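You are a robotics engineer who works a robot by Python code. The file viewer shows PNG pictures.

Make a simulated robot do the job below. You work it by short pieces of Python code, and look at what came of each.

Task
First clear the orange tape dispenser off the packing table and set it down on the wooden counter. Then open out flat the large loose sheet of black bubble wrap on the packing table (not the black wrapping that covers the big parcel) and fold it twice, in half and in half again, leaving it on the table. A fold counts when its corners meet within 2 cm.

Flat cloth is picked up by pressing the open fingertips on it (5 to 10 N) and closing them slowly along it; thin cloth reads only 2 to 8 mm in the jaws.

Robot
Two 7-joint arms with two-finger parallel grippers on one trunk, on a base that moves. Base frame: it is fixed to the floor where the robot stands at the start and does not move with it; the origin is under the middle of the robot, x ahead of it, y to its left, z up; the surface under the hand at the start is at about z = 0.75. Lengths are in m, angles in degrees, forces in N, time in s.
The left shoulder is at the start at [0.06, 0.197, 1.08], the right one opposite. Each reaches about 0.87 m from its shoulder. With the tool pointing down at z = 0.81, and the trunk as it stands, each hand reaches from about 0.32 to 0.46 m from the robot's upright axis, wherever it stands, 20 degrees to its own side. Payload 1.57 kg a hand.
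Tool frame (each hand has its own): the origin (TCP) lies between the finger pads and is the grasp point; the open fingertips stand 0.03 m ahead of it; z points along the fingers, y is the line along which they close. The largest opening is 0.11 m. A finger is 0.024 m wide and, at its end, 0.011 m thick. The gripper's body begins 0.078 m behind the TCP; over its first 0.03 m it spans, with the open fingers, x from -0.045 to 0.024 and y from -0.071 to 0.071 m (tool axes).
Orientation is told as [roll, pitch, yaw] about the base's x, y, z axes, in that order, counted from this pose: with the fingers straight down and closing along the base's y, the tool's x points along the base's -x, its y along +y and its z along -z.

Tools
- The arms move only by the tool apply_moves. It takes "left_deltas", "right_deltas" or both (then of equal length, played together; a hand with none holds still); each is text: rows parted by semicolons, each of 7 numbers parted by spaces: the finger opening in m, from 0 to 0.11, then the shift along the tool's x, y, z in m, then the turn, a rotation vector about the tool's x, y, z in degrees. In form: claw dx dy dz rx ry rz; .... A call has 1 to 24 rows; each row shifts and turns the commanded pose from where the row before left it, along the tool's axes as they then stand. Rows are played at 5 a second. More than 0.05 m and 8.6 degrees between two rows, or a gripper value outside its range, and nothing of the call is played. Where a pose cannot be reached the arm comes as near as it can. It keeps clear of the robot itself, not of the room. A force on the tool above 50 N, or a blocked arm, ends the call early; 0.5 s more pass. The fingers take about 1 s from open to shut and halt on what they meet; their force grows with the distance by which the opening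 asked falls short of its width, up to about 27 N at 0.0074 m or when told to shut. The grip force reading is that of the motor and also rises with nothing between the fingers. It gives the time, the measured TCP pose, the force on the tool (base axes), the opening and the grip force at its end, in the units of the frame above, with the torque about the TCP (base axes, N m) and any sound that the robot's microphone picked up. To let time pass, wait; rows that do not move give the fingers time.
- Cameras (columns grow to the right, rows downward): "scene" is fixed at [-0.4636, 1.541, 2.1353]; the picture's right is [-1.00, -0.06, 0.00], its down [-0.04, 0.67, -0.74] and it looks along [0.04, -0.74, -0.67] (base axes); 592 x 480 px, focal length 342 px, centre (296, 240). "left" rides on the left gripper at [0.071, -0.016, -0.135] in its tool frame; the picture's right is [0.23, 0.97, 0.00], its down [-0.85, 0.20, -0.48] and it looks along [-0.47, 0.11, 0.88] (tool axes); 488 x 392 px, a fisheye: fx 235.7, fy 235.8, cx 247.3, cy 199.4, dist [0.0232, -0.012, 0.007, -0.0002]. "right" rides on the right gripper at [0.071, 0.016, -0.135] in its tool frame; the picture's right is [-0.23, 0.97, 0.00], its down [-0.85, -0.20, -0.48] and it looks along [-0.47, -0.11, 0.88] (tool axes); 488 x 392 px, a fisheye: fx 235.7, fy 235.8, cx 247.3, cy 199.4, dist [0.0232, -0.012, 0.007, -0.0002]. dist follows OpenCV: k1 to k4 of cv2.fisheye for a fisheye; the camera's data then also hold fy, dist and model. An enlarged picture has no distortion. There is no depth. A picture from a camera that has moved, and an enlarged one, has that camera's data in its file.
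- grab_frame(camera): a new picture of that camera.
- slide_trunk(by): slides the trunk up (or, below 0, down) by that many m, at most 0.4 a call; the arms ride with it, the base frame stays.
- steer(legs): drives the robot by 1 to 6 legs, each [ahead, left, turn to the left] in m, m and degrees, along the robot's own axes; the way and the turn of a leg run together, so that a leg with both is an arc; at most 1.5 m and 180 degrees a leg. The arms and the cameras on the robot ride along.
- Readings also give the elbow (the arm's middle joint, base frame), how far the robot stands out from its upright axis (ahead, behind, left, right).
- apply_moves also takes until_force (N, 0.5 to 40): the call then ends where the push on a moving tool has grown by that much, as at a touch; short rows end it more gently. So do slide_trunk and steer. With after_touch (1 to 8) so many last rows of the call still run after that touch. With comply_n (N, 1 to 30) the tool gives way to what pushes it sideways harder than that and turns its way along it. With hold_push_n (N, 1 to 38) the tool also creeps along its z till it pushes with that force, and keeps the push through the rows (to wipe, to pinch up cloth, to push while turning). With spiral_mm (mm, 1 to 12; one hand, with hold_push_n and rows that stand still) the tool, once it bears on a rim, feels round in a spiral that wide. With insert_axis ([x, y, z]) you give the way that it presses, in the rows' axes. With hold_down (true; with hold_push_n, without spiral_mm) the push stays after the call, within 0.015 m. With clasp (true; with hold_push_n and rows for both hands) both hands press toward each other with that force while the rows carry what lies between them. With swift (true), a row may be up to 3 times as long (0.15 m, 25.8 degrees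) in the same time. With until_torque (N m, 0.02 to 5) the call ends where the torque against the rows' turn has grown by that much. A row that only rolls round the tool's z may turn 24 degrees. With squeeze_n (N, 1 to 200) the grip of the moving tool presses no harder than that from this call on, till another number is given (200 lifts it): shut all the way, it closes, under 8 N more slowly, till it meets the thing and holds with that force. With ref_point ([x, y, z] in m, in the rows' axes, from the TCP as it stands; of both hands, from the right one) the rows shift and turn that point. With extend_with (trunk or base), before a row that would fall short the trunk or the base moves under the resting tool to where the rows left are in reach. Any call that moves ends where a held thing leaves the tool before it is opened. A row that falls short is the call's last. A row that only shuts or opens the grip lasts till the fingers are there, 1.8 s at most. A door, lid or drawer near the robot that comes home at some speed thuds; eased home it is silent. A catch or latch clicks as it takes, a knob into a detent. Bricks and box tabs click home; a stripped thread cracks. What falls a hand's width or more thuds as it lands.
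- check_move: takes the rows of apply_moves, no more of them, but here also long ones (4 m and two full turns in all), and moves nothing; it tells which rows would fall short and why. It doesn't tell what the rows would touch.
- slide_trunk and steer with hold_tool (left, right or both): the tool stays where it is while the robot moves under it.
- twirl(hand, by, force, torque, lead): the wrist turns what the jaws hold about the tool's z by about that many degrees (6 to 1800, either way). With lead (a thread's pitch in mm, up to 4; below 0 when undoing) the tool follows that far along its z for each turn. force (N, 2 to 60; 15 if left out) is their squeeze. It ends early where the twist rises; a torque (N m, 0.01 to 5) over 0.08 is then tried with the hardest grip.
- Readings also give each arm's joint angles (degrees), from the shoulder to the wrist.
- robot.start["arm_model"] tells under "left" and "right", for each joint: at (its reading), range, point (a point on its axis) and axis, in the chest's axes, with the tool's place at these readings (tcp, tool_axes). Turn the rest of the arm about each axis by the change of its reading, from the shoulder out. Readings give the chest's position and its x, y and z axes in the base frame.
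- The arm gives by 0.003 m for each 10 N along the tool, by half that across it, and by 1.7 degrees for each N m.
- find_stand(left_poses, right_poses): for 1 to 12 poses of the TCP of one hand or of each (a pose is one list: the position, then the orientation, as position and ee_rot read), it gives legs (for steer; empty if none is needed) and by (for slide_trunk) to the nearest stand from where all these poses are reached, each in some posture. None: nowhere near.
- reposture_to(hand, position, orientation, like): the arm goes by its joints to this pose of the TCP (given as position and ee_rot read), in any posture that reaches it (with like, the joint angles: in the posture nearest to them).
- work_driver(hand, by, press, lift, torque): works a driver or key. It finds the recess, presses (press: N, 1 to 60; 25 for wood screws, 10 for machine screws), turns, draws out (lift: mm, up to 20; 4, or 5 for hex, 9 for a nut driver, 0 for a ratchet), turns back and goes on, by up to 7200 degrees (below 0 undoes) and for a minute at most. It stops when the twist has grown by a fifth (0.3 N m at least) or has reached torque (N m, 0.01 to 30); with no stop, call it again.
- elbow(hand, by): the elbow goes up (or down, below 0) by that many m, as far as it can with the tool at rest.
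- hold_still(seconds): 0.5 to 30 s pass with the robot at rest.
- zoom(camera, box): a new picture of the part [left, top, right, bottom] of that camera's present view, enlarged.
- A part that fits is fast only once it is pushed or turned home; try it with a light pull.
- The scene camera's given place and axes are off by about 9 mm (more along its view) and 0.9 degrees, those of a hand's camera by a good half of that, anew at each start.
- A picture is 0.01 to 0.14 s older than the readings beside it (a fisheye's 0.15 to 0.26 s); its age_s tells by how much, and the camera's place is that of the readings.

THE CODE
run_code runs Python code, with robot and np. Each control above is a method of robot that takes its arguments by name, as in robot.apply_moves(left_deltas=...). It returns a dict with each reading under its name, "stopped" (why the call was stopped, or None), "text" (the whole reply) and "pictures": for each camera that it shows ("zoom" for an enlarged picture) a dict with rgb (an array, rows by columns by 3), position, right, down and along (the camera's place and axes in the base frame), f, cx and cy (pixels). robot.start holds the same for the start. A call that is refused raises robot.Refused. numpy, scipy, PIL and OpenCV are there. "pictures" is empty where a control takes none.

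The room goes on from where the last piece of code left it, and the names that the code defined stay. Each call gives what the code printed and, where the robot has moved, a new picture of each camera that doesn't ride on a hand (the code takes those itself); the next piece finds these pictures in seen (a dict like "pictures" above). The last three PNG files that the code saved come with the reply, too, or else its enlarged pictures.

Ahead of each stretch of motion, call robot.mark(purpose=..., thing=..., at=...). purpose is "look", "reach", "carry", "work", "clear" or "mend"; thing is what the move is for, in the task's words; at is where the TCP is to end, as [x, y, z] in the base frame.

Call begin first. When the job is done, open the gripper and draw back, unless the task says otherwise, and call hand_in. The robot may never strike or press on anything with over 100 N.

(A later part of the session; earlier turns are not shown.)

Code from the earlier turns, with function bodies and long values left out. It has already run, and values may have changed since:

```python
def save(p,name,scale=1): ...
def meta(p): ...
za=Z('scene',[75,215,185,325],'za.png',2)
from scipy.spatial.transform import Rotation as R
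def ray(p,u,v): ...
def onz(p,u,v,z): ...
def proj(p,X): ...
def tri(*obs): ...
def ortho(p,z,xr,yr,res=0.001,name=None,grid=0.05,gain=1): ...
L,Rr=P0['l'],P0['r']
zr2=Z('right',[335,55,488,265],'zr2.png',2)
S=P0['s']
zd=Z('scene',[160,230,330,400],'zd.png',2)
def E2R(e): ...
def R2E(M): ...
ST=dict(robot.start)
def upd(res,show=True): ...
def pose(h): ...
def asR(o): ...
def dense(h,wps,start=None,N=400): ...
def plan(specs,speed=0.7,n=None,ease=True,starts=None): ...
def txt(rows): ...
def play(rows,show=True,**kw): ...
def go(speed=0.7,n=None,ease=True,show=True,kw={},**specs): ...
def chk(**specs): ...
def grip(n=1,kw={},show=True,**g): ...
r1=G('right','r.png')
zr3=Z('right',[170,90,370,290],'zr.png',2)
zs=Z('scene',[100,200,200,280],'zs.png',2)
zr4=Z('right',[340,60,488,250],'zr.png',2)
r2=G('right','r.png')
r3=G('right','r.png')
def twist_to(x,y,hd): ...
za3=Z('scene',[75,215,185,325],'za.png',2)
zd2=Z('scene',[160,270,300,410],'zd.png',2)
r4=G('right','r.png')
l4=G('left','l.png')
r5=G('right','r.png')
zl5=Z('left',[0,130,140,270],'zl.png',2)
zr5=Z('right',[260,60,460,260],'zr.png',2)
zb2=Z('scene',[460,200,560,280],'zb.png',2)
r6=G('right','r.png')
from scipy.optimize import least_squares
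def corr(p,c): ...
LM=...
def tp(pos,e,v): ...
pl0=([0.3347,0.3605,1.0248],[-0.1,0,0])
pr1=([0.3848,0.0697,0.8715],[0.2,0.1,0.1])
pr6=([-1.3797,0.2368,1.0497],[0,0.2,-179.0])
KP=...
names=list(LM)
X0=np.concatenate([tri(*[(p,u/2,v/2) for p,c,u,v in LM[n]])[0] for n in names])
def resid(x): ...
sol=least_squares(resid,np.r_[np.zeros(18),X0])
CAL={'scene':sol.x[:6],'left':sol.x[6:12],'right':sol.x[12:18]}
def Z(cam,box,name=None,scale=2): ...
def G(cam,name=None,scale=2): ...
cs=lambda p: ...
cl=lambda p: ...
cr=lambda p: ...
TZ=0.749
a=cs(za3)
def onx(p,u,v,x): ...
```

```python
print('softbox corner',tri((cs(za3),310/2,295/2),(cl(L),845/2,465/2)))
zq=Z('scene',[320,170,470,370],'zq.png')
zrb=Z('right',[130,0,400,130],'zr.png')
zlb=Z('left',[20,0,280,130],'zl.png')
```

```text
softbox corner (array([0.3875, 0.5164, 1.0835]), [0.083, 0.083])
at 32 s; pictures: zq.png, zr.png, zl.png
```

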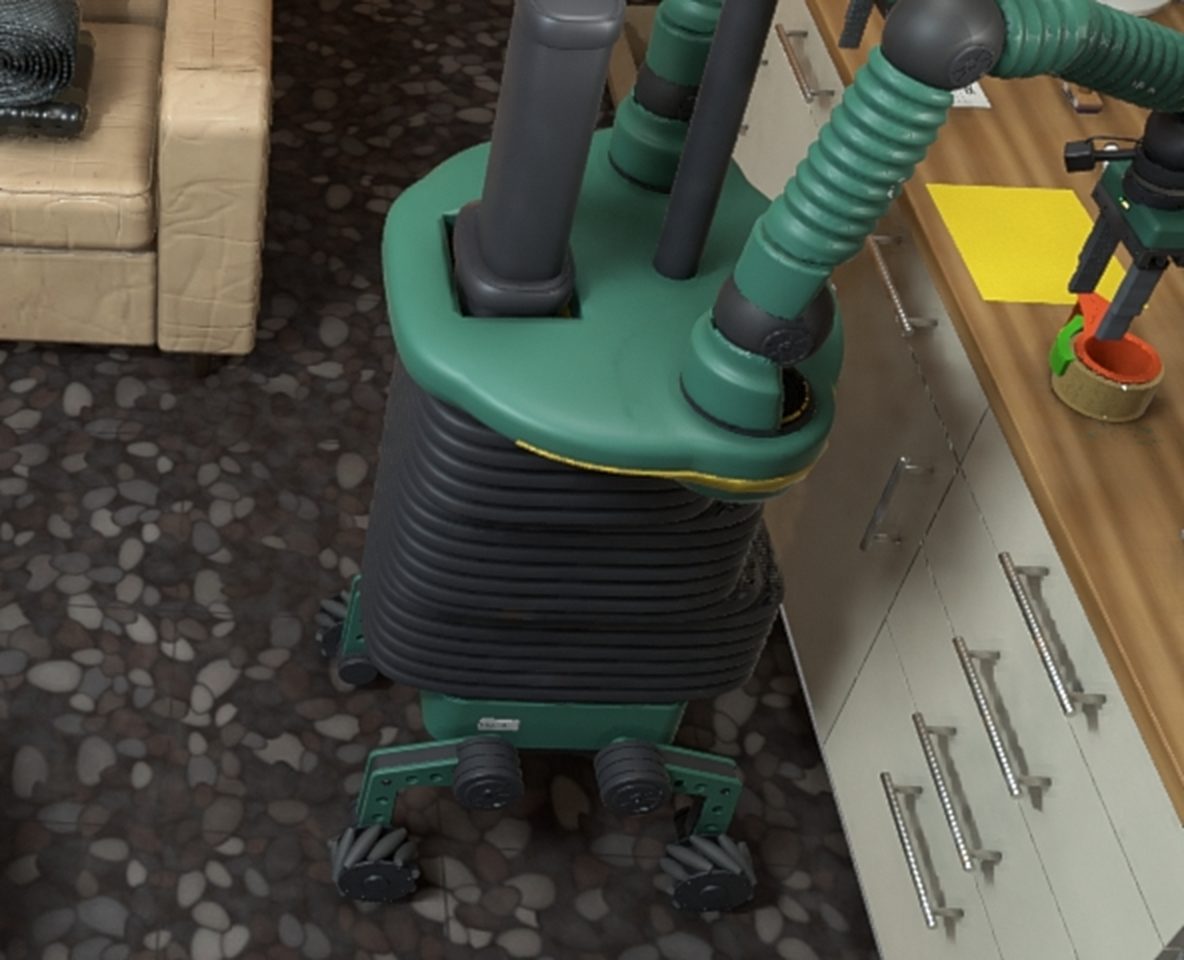

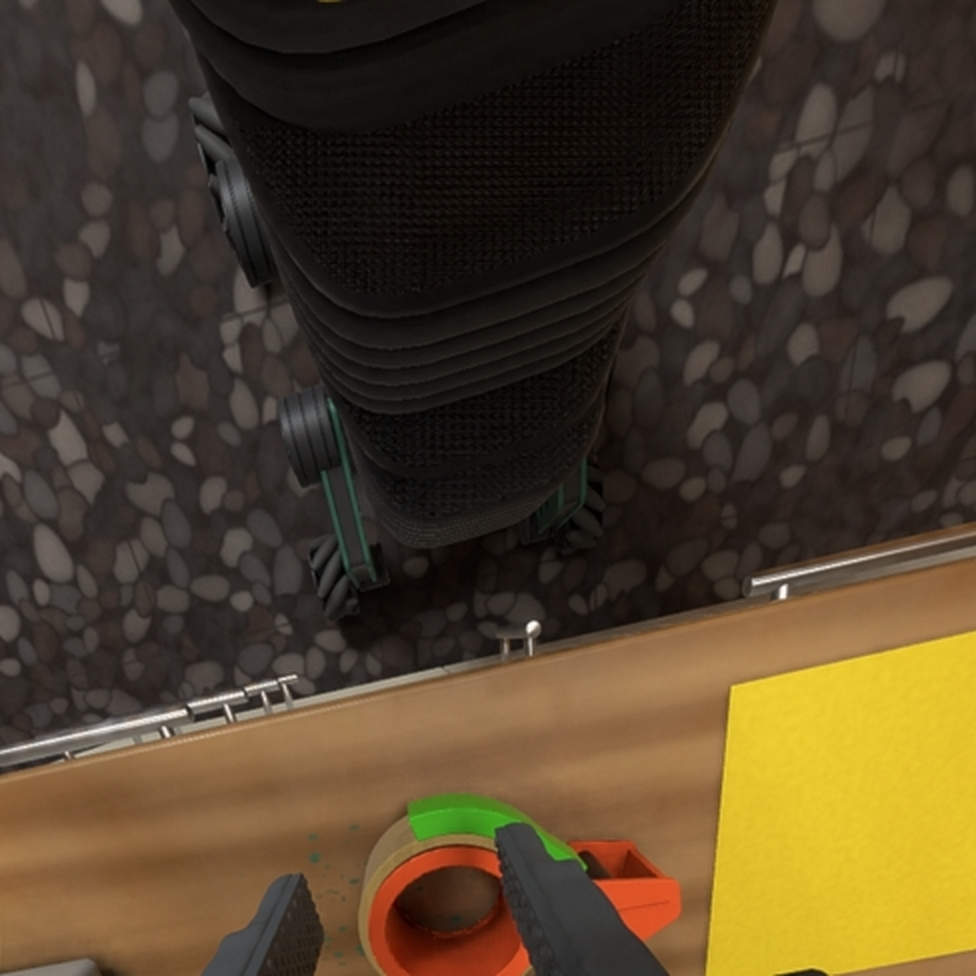

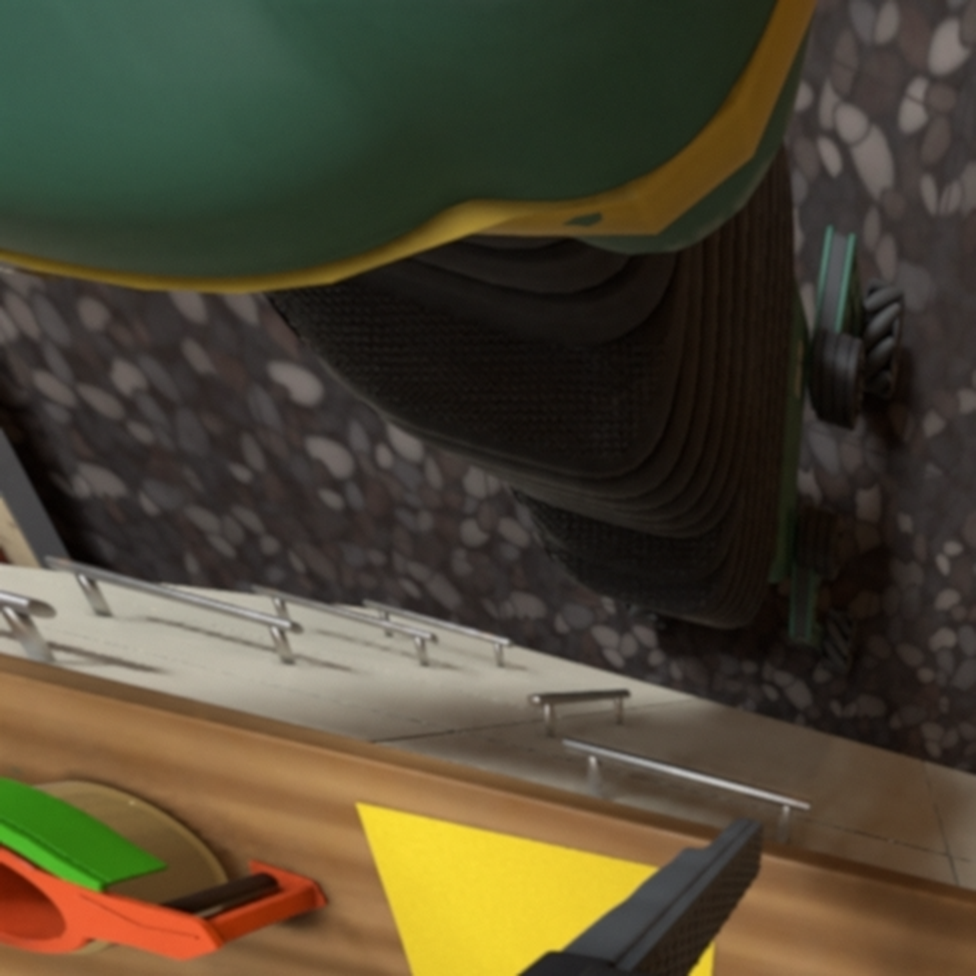

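```python
def toloc(X,b):
    c,s=np.cos(np.radians(b[2])),np.sin(np.radians(b[2]));d=np.array(X)-[b[0],b[1],0]
    return np.array([c*d[0]+s*d[1],-s*d[0]+c*d[1],d[2]])
b1=[-0.9626,0.1171,-179.0]; b0=[0.0015,0,0]
def line(p,u,v,b):
    return [(z,toloc(onz(p,u/2,v/2,z),b)[:2].round(3).tolist()) for z in (0.85,0.8,0.75,0.7,0.6,0.5,0.4)]
print('R step',line(zrb,500,292,b1)); print('L step',line(zlb,540,468,b1))
print('R low ribs',line(zrb,470,397,b1)); print('L low ribs',line(zlb,640,530,b1))
print('R bulge',line(zrb,470,540,b1)); print('L bulge',line(zlb,690,620,b1))
print('r2 silhouette',line(cr(r2),430,157,b0)); print('r1',line(cr(r1),430,128,b0))
print('scene bulge',line(zq,781,590,b1)); print('scene upper',line(zq,763,510,b1))
print('chest front',toloc(onz(zq,843/2,350/2,0.95),b1),toloc(onz(zlb,200/2,292/2,0.93),b1))
# softbox: other corners
for u,v in [(97,247),(108,332),(0,236)]:
    print((u,v),[onz(cs(S),u,v,z).round(2) for z in (1.0,1.2,1.4,1.6)])
print('L softbox',[ (ray(cl(L),845/2,465/2)[0]+t*ray(cl(L),845/2,465/2)[1]).round(2) for t in (0.3,0.4,0.5,0.6,0.8)])
print(tri((cs(S),108,332),(cl(L),845/2,465/2)))
# kinematics
AM=robot.start['arm_model']
def fk(h,q):
    m=AM[h];T=np.eye(4);pts=[]
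    for i in range(7):
        a=np.array(m['axis'][i]);p=np.array(m['point'][i]);pts.append((T@np.r_[p,1])[:3])
        Q=R.from_rotvec(a/np.linalg.norm(a)*np.radians(q[i]-m['at'][i])).as_matrix()
        A=np.eye(4);A[:3,:3]=Q;A[:3,3]=p-Q@p;T=T@A
    return (T@np.r_[m['tcp'],1])[:3],T[:3,:3]@np.array(m['tool_axes']).T,np.array(pts)
def ik(h,pos,ori,base,cz=1.078,q0=None):
    m=AM[h];rg=np.array(m['range']);Mz=R.from_euler('z',base[2],degrees=True).as_matrix()
    p=Mz.T@(np.array(pos)-[base[0],base[1],cz]);M=Mz.T@asR(ori)
    q0=np.array(m['at'] if q0 is None else q0)
    def f(q):
        a,B,pts=fk(h,q);return np.r_[(a-p)*1000,R.from_matrix(M.T@B).as_rotvec(degrees=True)*3,(q-q0)*0.003]
    s=least_squares(f,np.clip(q0,rg[:,0]+3,rg[:,1]-3),bounds=(rg[:,0]+2,rg[:,1]-2))
    return s.x.round(0),round(float(np.linalg.norm(s.fun[:6])),1)
print(fk('right',ST['right_joint angles'])[0],toloc(ST['right_position'],b1)-[0,0,1.078])
print(ik('right',[0.62,0.14,0.785],[0,0,0],[0.1,0.02,0]))
print(ik('left',[0.6,0.58,0.78],[0,0,0],[0.1,0.02,0]))
```

```text
R step [(0.85, [0.234, -0.04]), (0.8, [0.216, -0.029]), (0.75, [0.199, -0.019]), (0.7, [0.181, -0.009]), (0.6, [0.146, 0.011]), (0.5, [0.111, 0.032]), (0.4, [0.076, 0.052])]
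L step [(0.85, [0.208, 0.137]), (0.8, [0.199, 0.103]), (0.75, [0.191, 0.07]), (0.7, [0.182, 0.036]), (0.6, [0.166, -0.031]), (0.5, [0.149, -0.098]), (0.4, [0.132, -0.165])]
R low ribs [(0.85, [0.263, -0.057]), (0.8, [0.25, -0.05]), (0.75, [0.236, -0.042]), (0.7, [0.223, -0.035]), (0.6, [0.197, -0.02]), (0.5, [0.17, -0.005]), (0.4, [0.144, 0.01])]
L low ribs [(0.85, [0.222, 0.187]), (0.8, [0.216, 0.162]), (0.75, [0.21, 0.136]), (0.7, [0.204, 0.111]), (0.6, [0.192, 0.06]), (0.5, [0.18, 0.009]), (0.4, [0.168, -0.042])]
R bulge [(0.85, [0.314, -0.067]), (0.8, [0.308, -0.06]), (0.75, [0.303, -0.054]), (0.7, [0.297, -0.048]), (0.6, [0.286, -0.036]), (0.5, [0.275, -0.024]), (0.4, [0.264, -0.011])]
L bulge [(0.85, [0.259, 0.214]), (0.8, [0.259, 0.193]), (0.75, [0.259, 0.172]), (0.7, [0.259, 0.151]), (0.6, [0.26, 0.109]), (0.5, [0.26, 0.067]), (0.4, [0.26, 0.025])]
r2 silhouette [(0.85, [0.314, 0.076]), (0.8, [0.312, 0.07]), (0.75, [0.31, 0.063]), (0.7, [0.308, 0.056]), (0.6, [0.305, 0.043]), (0.5, [0.301, 0.029]), (0.4, [0.298, 0.015])]
r1 [(0.85, [0.303, 0.067]), (0.8, [0.298, 0.061]), (0.75, [0.293, 0.055]), (0.7, [0.288, 0.05]), (0.6, [0.278, 0.038]), (0.5, [0.268, 0.027]), (0.4, [0.258, 0.015])]
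scene bulge [(0.85, [0.083, -0.357]), (0.8, [0.107, -0.315]), (0.75, [0.131, -0.274]), (0.7, [0.154, -0.233]), (0.6, [0.202, -0.15]), (0.5, [0.249, -0.068]), (0.4, [0.296, 0.015])]
scene upper [(0.85, [0.093, -0.25]), (0.8, [0.117, -0.205]), (0.75, [0.141, -0.16]), (0.7, [0.165, -0.114]), (0.6, [0.213, -0.023]), (0.5, [0.261, 0.067]), (0.4, [0.309, 0.158])]
chest front [ 0.18649165 -0.11110692  0.95      ] [0.20013014 0.08492024 0.93      ]
(97, 247) [array([0.58, 0.38, 1.  ]), array([0.4 , 0.59, 1.2 ]), array([0.22, 0.79, 1.4 ]), array([0.03, 1.  , 1.6 ])]
(108, 332) [array([0.31, 0.85, 1.  ]), array([0.17, 0.97, 1.2 ]), array([0.04, 1.09, 1.4 ]), array([-0.1 ,  1.21,  1.6 ])]
(0, 236) [array([1.12, 0.32, 1.  ]), array([0.84, 0.54, 1.2 ]), array([0.56, 0.75, 1.4 ]), array([0.28, 0.97, 1.6 ])]
L softbox [array([0.35, 0.57, 0.98]), array([0.38, 0.65, 0.92]), array([0.41, 0.72, 0.87]), array([0.44, 0.8 , 0.81]), array([0.5 , 0.95, 0.69])]
(array([0.4158, 0.7513, 0.8459]), [0.0017, 0.0017])
[ 0.41309716 -0.12654922 -0.0262149 ] [ 0.41494742 -0.12696117 -0.0283    ]
(array([-33.,  63.,   3.,  64.,  -3.,  53.,  36.]), 0.0)
(array([ 34.,  67., -11.,  59.,  13.,  55., -46.]), 0.0)
at 32 s; pictures: none, as the robot has not moved
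```

```python
def plane(p,a,b):
    o,d1=ray(p,*a);_,d2=ray(p,*b);n=np.cross(d1,d2);n/=np.linalg.norm(n);return n,n@o
n1,c1=plane(cl(L),(845/2,465/2),(974/2,529/2))
o,d=ray(cs(za3),310/2,295/2); top=o+d*(c1-n1@o)/(n1@d); print('top corner',top.round(3))
bot=np.array([0.4158,0.7513,0.8459]); e=top-bot; print('edge len',np.linalg.norm(e),e/np.linalg.norm(e))
n2,c2=plane(cl(L),(845/2,465/2),(803/2,625/2)); n3,c3=plane(cs(za3),(305/2,290/2),(0,246/2))
w=np.cross(n2,n3);w/=np.linalg.norm(w);w*=np.sign(w[0]);print('width dir',w.round(3),'dot',w@e/np.linalg.norm(e))
nf=np.cross(w,e);nf/=np.linalg.norm(nf);print('normal',nf.round(3))
zsb=Z('scene',[0,220,170,480],'zq.png')
```

```text
top corner [0.26  0.742 1.344]
edge len 0.5221689641713302 [-0.29800209 -0.01688158  0.95441593]
width dir [0.925 0.167 0.343] dot 0.04886754449303981
normal [ 0.165 -0.986  0.034]
at 32 s; pictures: zq.png
```

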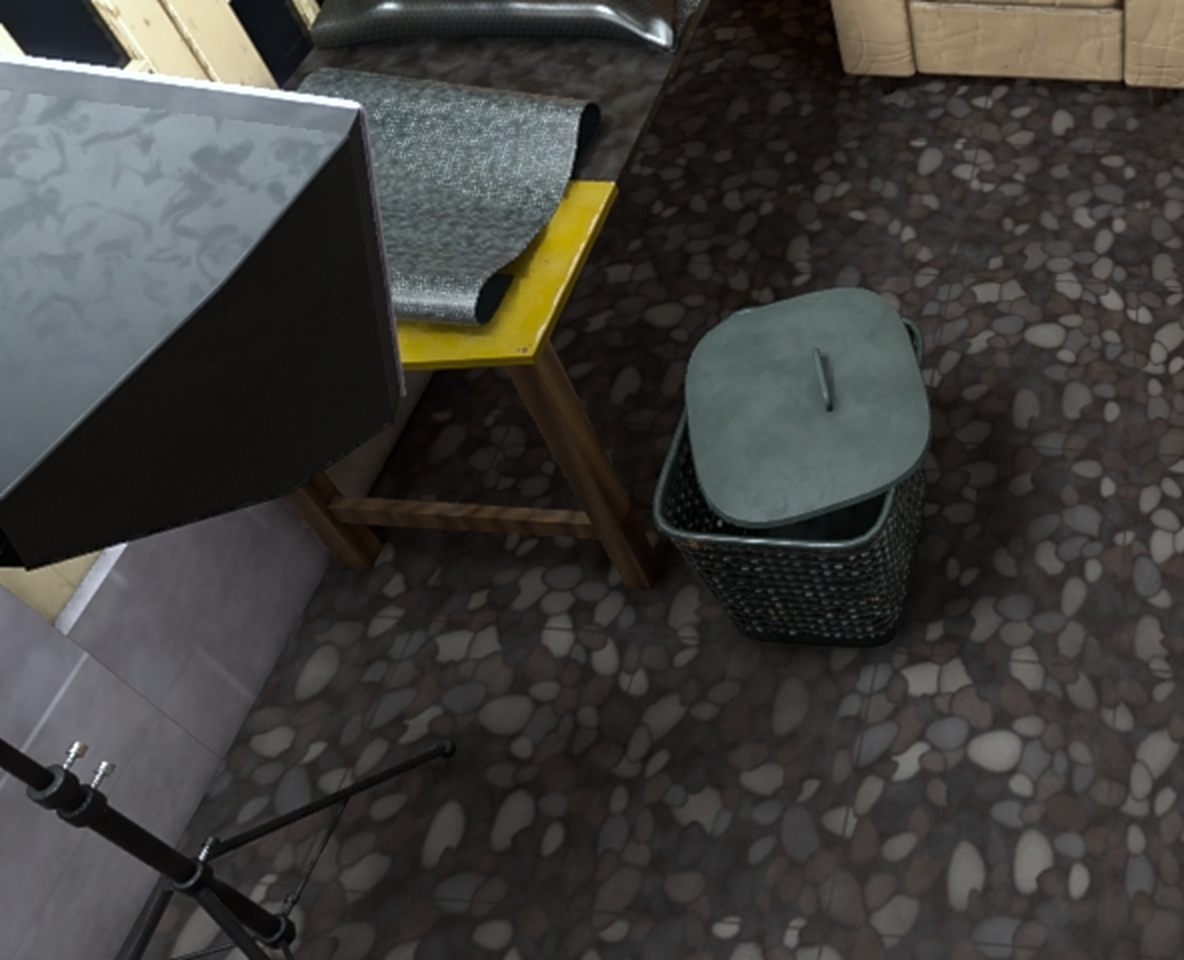

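```python
print('skirt side',line(cr(zr4),141,330,b0)); print('lid side',line(cr(zr4),208,200,b0))
robot.mark(purpose='reach',thing='large loose sheet of black bubble wrap',at=[0.52,-0.11,1.05])
l1=twist_to(-0.58,0.22,-90)
keep=ST['robot x, y, heading']; ST['robot x, y, heading']=[-0.58,0.22,-90]; l2=twist_to(-0.36,0.01,0); ST['robot x, y, heading']=keep
print(l1,l2)
res=upd(robot.steer(legs=[l1,l2]))
l7=G('left','l.png')
```

```text
skirt side [(0.85, [0.252, 0.102]), (0.8, [0.231, 0.108]), (0.75, [0.21, 0.113]), (0.7, [0.189, 0.119]), (0.6, [0.146, 0.13]), (0.5, [0.104, 0.141]), (0.4, [0.062, 0.152])]
lid side [(0.85, [0.236, 0.122]), (0.8, [0.21, 0.134]), (0.75, [0.183, 0.146]), (0.7, [0.157, 0.158]), (0.6, [0.104, 0.182]), (0.5, [0.051, 0.206]), (0.4, [-0.001, 0.23])]
[-0.37366965820863135, 0.22113464685843565, 88.89999999999998] [0.33772121026090274, 0.007853981633974487, 90.0]
t 40.4 stopped: None
  left [-0.023, 0.3342, 1.0246] [-0.1, -0.1, -3.5] F [-0.4, 0.7, 0.4] op 0.11 gf 0.0 q [4.6, -1.0, -25.9, 120.5, -0.4, 60.4, -30.3]
  right [0.0282, -0.1549, 1.0519] [0.1, 0.3, -3.6] F [0.7, -0.1, -0.9] op 0.0598 gf 0.0 q [2.0, 5.5, 14.1, 108.1, -1.3, 66.7, 12.5]
  base [-0.3804, -0.0041, -3.8] chest [-0.377, -0.0033, 1.0779]
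   ['cut short: leg 1, 2']
at 40 s; pictures: scene, l.png
```

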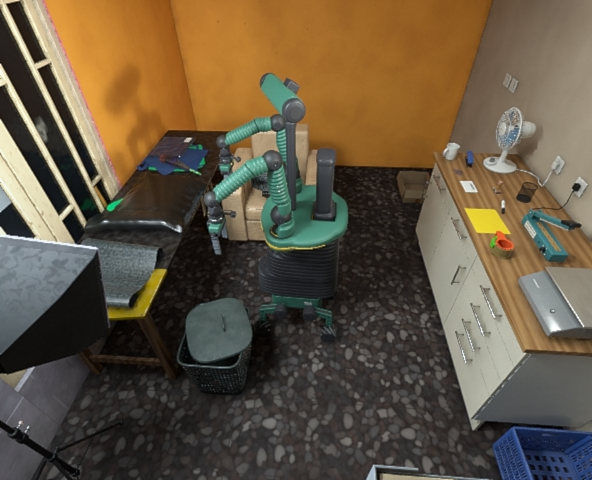

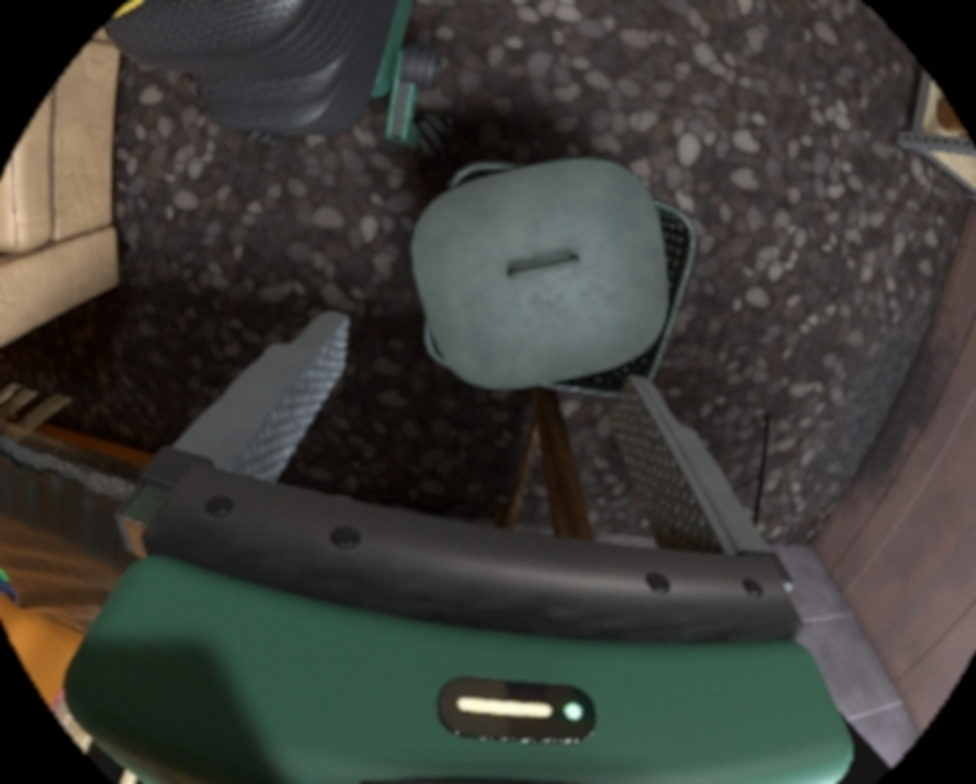

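```python
print([onz(l7,u/2,v/2,0.45).round(3) for u,v in [(412,255),(425,335),(452,182)]])
res=upd(robot.steer(legs=[twist_to(0.095,0.02,0)]))
l8=G('left','l.png'); r8=G('right','r.png')
zl8=Z('left',[300,130,488,340],'zl.png')
```

```text
[array([0.054, 0.229, 0.45 ]), array([0.181, 0.264, 0.45 ]), array([-0.063,  0.274,  0.45 ])]
t 43.4 stopped: None
  left [0.4427, 0.3839, 1.0252] [-0.2, 0.0, 0.3] F [-0.3, 0.5, 0.3] op 0.11 gf 0.1 q [4.6, -1.1, -25.9, 120.6, -0.5, 60.4, -30.3]
  right [0.5266, -0.101, 1.0509] [0.1, 0.3, 0.5] F [-0.3, 0.6, 0.0] op 0.0598 gf 0.0 q [2.0, 5.4, 14.1, 108.2, -1.3, 66.7, 12.5]
  base [0.1106, 0.0202, 0.4] chest [0.1132, 0.0229, 1.0779]
at 43 s; pictures: scene, l.png, r.png, zl.png
```

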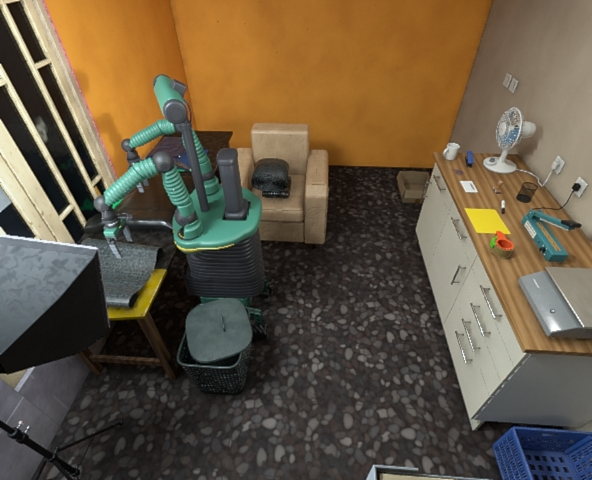

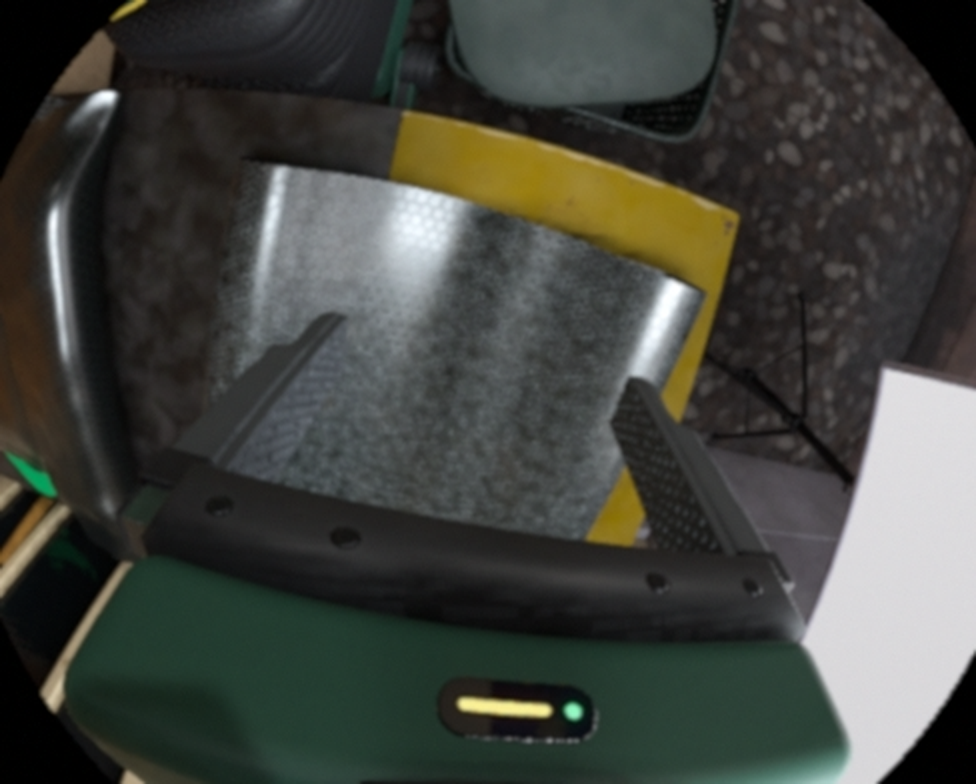

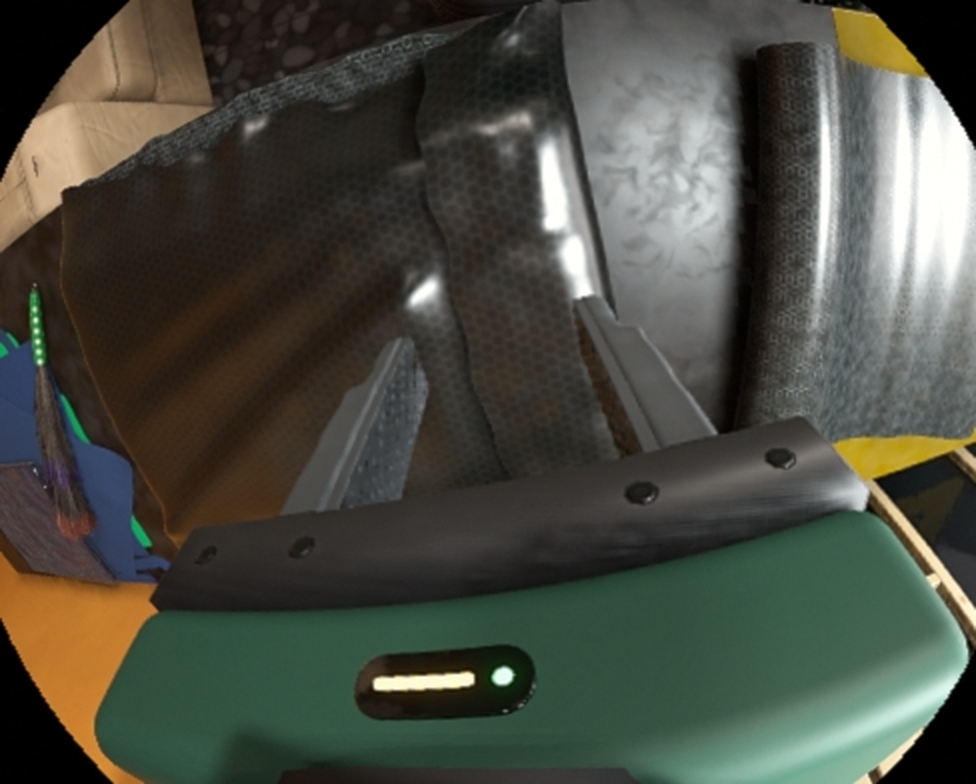

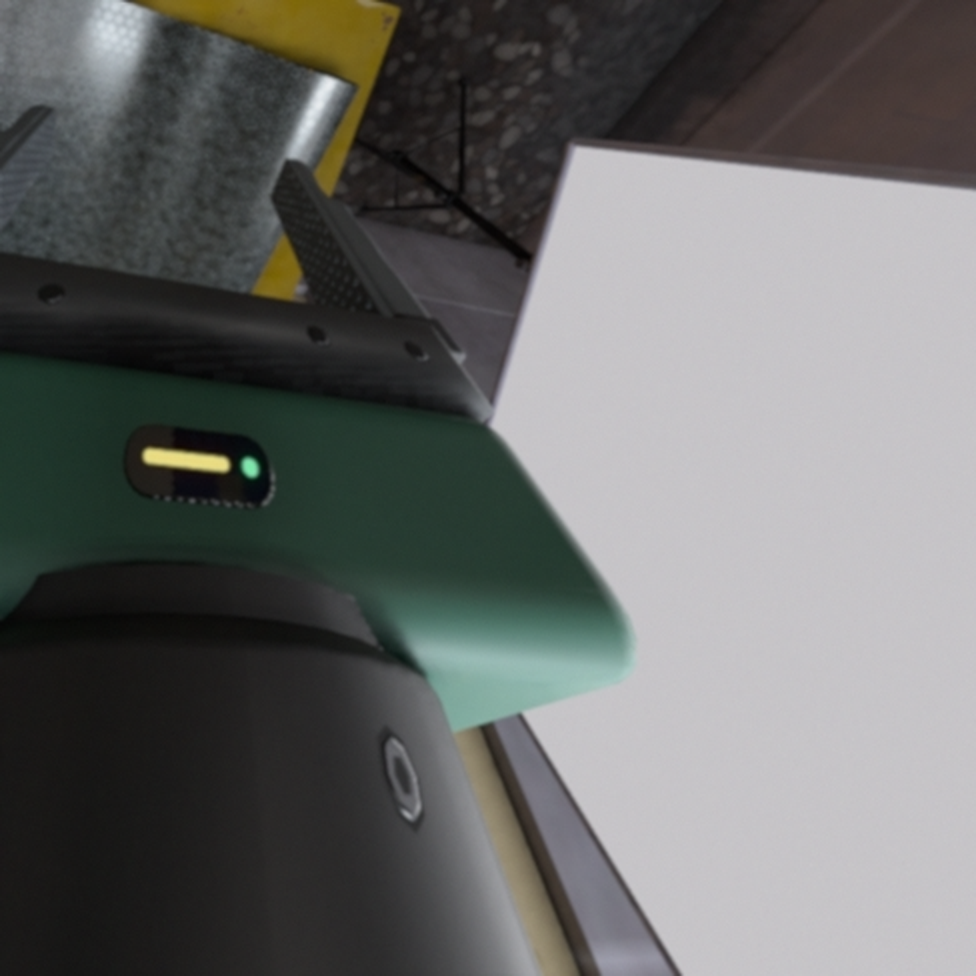

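```python
print('softbox',tri((l8,884/2,366/2),(cl(L),845/2,465/2)),tri((zl8,570/2,141/2),(zsb,404/2,395/2)))
n1,c1=plane(zl8,(570/2,141/2),(975/2,186/2))
o,d=ray(cs(za3),310/2,295/2); top=o+d*(c1-n1@o)/(n1@d); print('top corner',top.round(3))
n2,c2=plane(zl8,(570/2,141/2),(490/2,410/2)); w=np.cross(n2,n3);w/=np.linalg.norm(w);w*=np.sign(w[0]);print(w)
zr8=Z('right',[330,0,488,260],'zr.png')
ortho(l8,TZ,(0.25,1.0),(-0.1,0.75),name='o1.png',gain=1.3)
ortho(r8,TZ,(0.25,1.0),(-0.1,0.75),name='o2.png')
```

```text
softbox (array([0.412 , 0.739 , 0.8574]), [0.0009, 0.0009]) (array([0.4109, 0.7346, 0.8586]), [0.0001, 0.0001])
top corner [0.274 0.727 1.329]
[0.94656183 0.12372761 0.2978459 ]
at 43 s; pictures: zr.png, o1.png, o2.png
```

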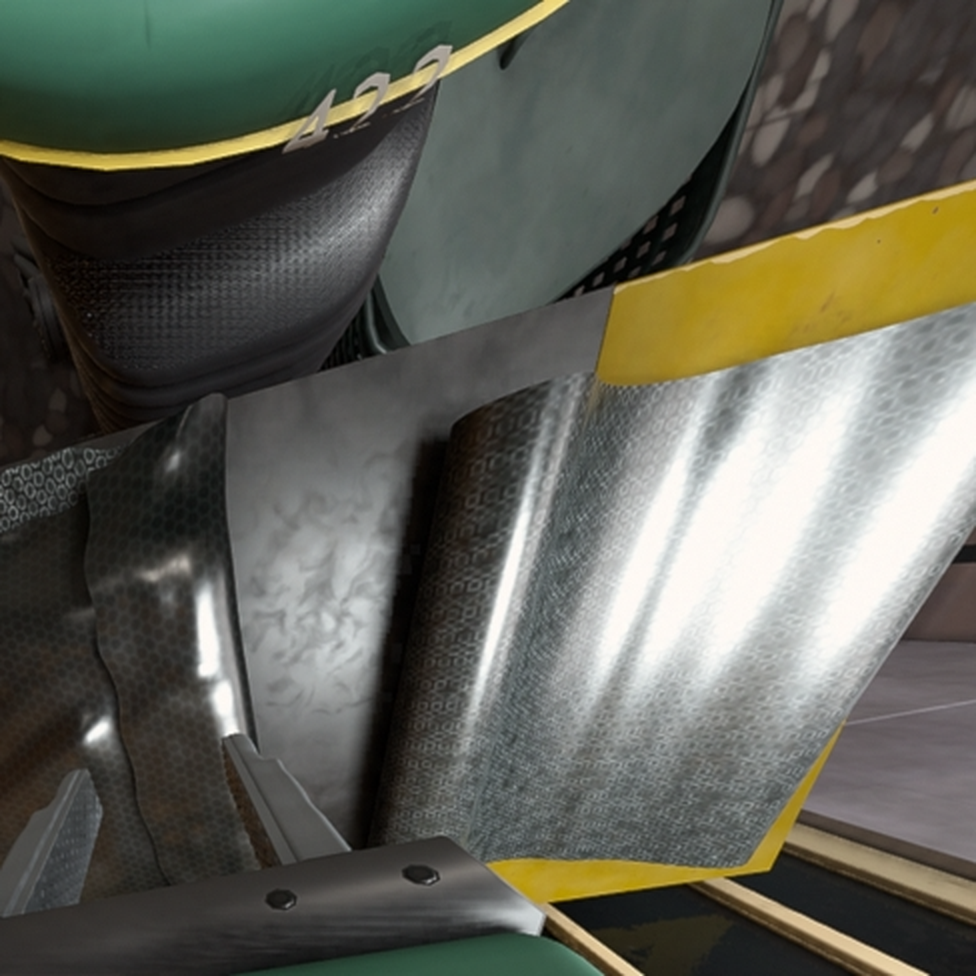

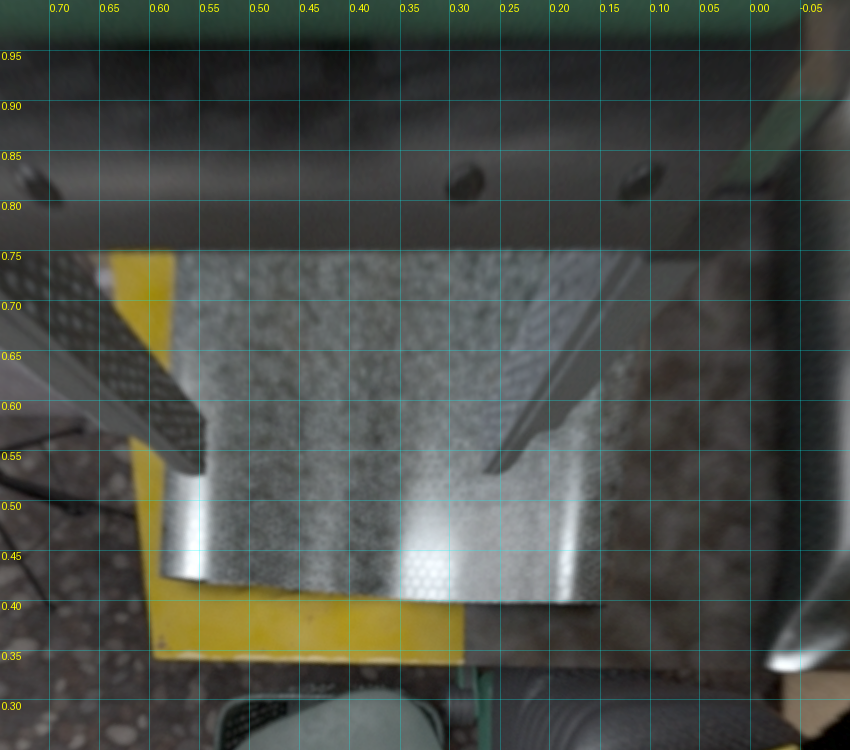

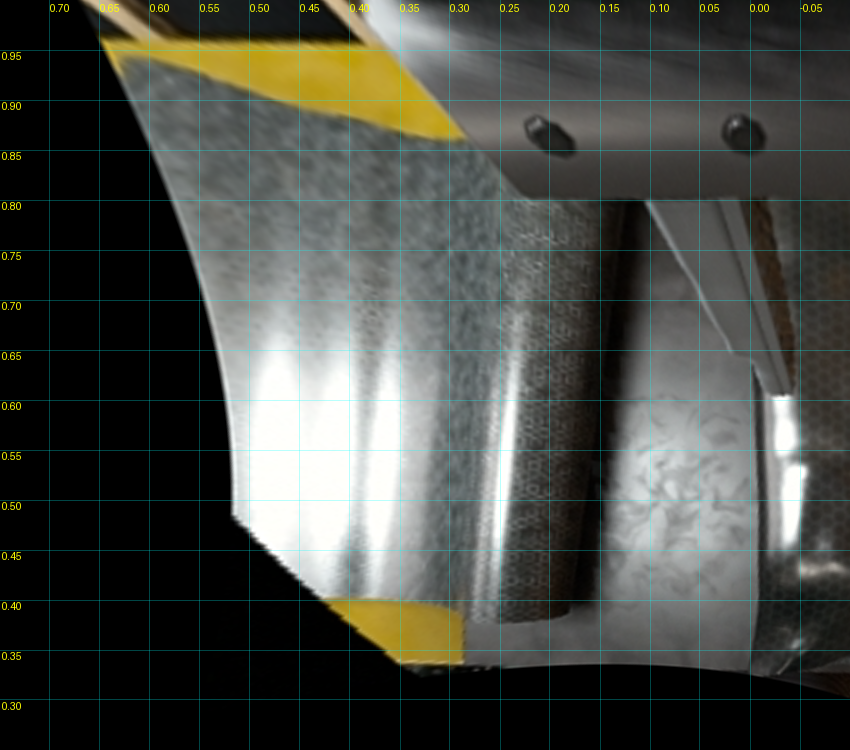

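```python
robot.mark(purpose='reach',thing='large loose sheet of black bubble wrap',at=[0.628,0.165,0.786])
W=[([0.61,0.11,0.93],[0,0,-5],0.072),([0.628,0.163,0.85],[0,0,-6],0.075)]
chk(right=W+[([0.628,0.163,0.785],None,None)])
res=go(right=W)
r9=G('right','r.png')
zs=Z('scene',[75,215,185,325],'zs.png')
zl9=Z('left',[40,70,240,270],'zl.png')
```

```text
every row is in reach
t 46.6 stopped: None
  left [0.4442, 0.3835, 1.0234] [-0.2, 0.0, 0.3] F [0.1, 0.1, -0.8] op 0.11 gf 0.0 q [4.5, -1.2, -25.8, 120.6, -0.6, 60.5, -30.0]
  right [0.6314, 0.1647, 0.8507] [0.0, -0.2, -5.9] F [0.2, 0.5, -0.6] op 0.0752 gf 0.1 q [-27.9, 58.0, 16.3, 62.9, -16.0, 60.8, 50.8]
  base [0.1102, 0.0203, 0.4] chest [0.1143, 0.0228, 1.077]
   ["right joints allow a turn about the tool's z of: [0.0, -240.0]"]
at 47 s; pictures: scene, r.png, zs.png, zl.png
```

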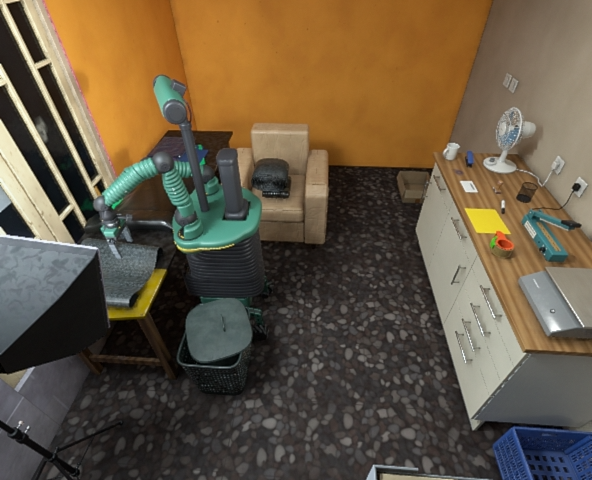

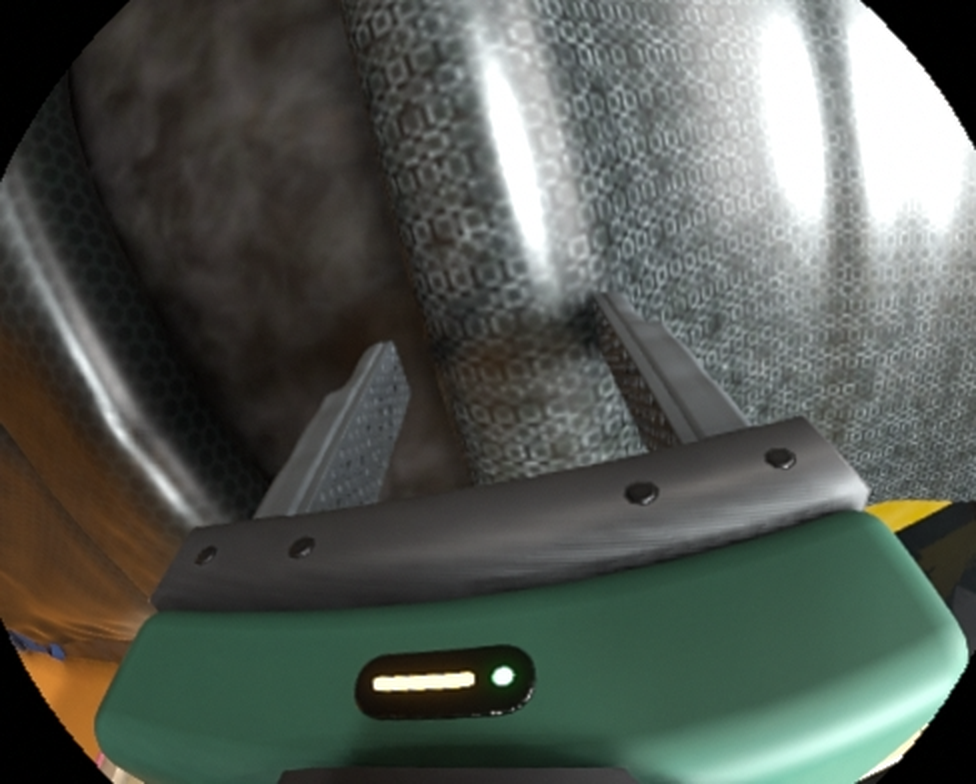

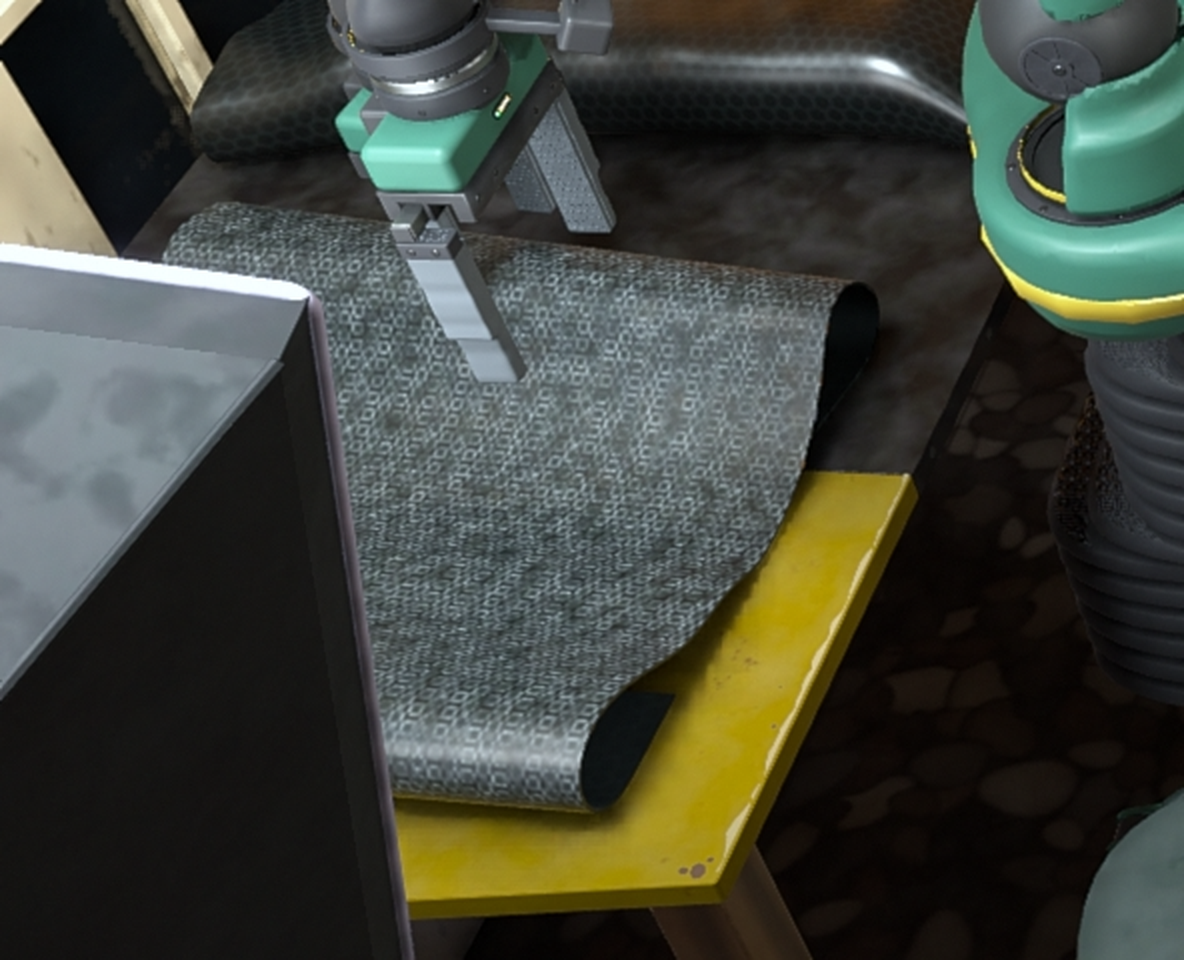

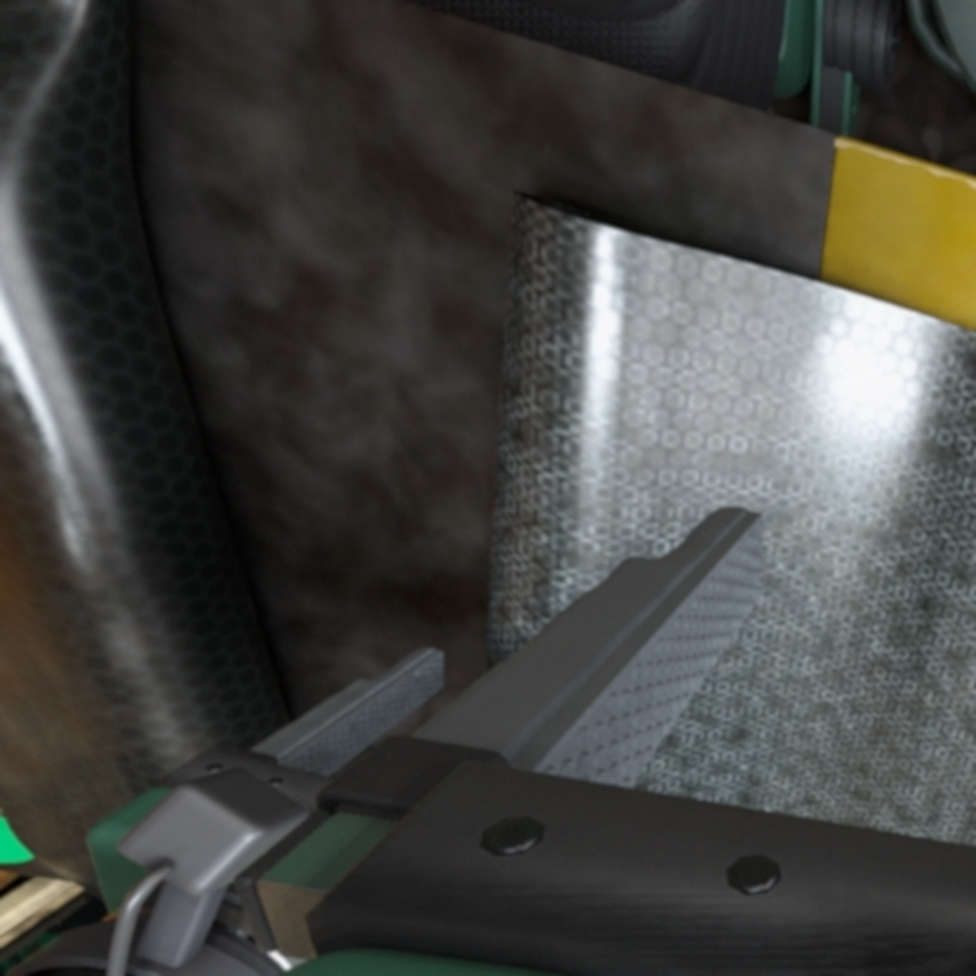

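```python
ap=[onz(r9,u/2,v/2,0.773).round(3) for u,v in [(343,10),(385,180),(410,290),(475,480)]];print(ap)
ya=np.interp(0.628,[p[0] for p in ap],[p[1] for p in ap]); yc=ya+0.0375-0.009; print(ya,yc)
res=go(speed=0.35,right=[([0.628,yc,0.787],[0,0,-6],0.075)])
if not res['stopped']:
    res=play({'right':np.array([[g,0,0,0,0,0,0] for g in np.linspace(0.075,0,9)[1:]])})
r10=G('right','r.png')
zs=Z('scene',[75,215,185,325],'zs.png')
```

```text
[array([0.477, 0.151, 0.773]), array([0.558, 0.14 , 0.773]), array([0.609, 0.131, 0.773]), array([0.723, 0.12 , 0.773])]
0.12916666666666668 0.15766666666666668
t 48.0 stopped: None
  left [0.4438, 0.3835, 1.0237] [-0.2, 0.0, 0.3] F [-0.4, 0.4, 0.6] op 0.11 gf 0.1 q [4.5, -1.2, -25.8, 120.6, -0.6, 60.5, -30.1]
  right [0.6255, 0.1564, 0.7865] [-0.1, 0.3, -5.9] F [0.4, 0.3, 3.1] op 0.0752 gf 0.3 q [-27.8, 63.4, 15.0, 64.8, -16.4, 54.0, 50.8]
  base [0.1102, 0.0203, 0.4] chest [0.1139, 0.0227, 1.0771]
   ["right joints allow a turn about the tool's z of: [0.0, -240.0]"]
t 51.6 stopped: None
  left [0.4431, 0.3843, 1.0236] [-0.2, 0.0, 0.3] F [0.5, 0.1, 1.0] op 0.11 gf 0.0 q [4.5, -1.2, -25.8, 120.5, -0.6, 60.5, -30.1]
  right [0.6242, 0.1568, 0.7883] [-0.2, 0.1, -6.0] F [-0.5, 1.2, 4.9] op 0.0132 gf 24.8 q [-28.0, 62.9, 14.7, 65.5, -16.4, 53.5, 51.2]
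  base [0.1102, 0.0203, 0.4] chest [0.1127, 0.0237, 1.0775]
   ["right joints allow a turn about the tool's z of: [0.0, -240.0]"]
at 52 s; pictures: scene, r.png, zs.png
```

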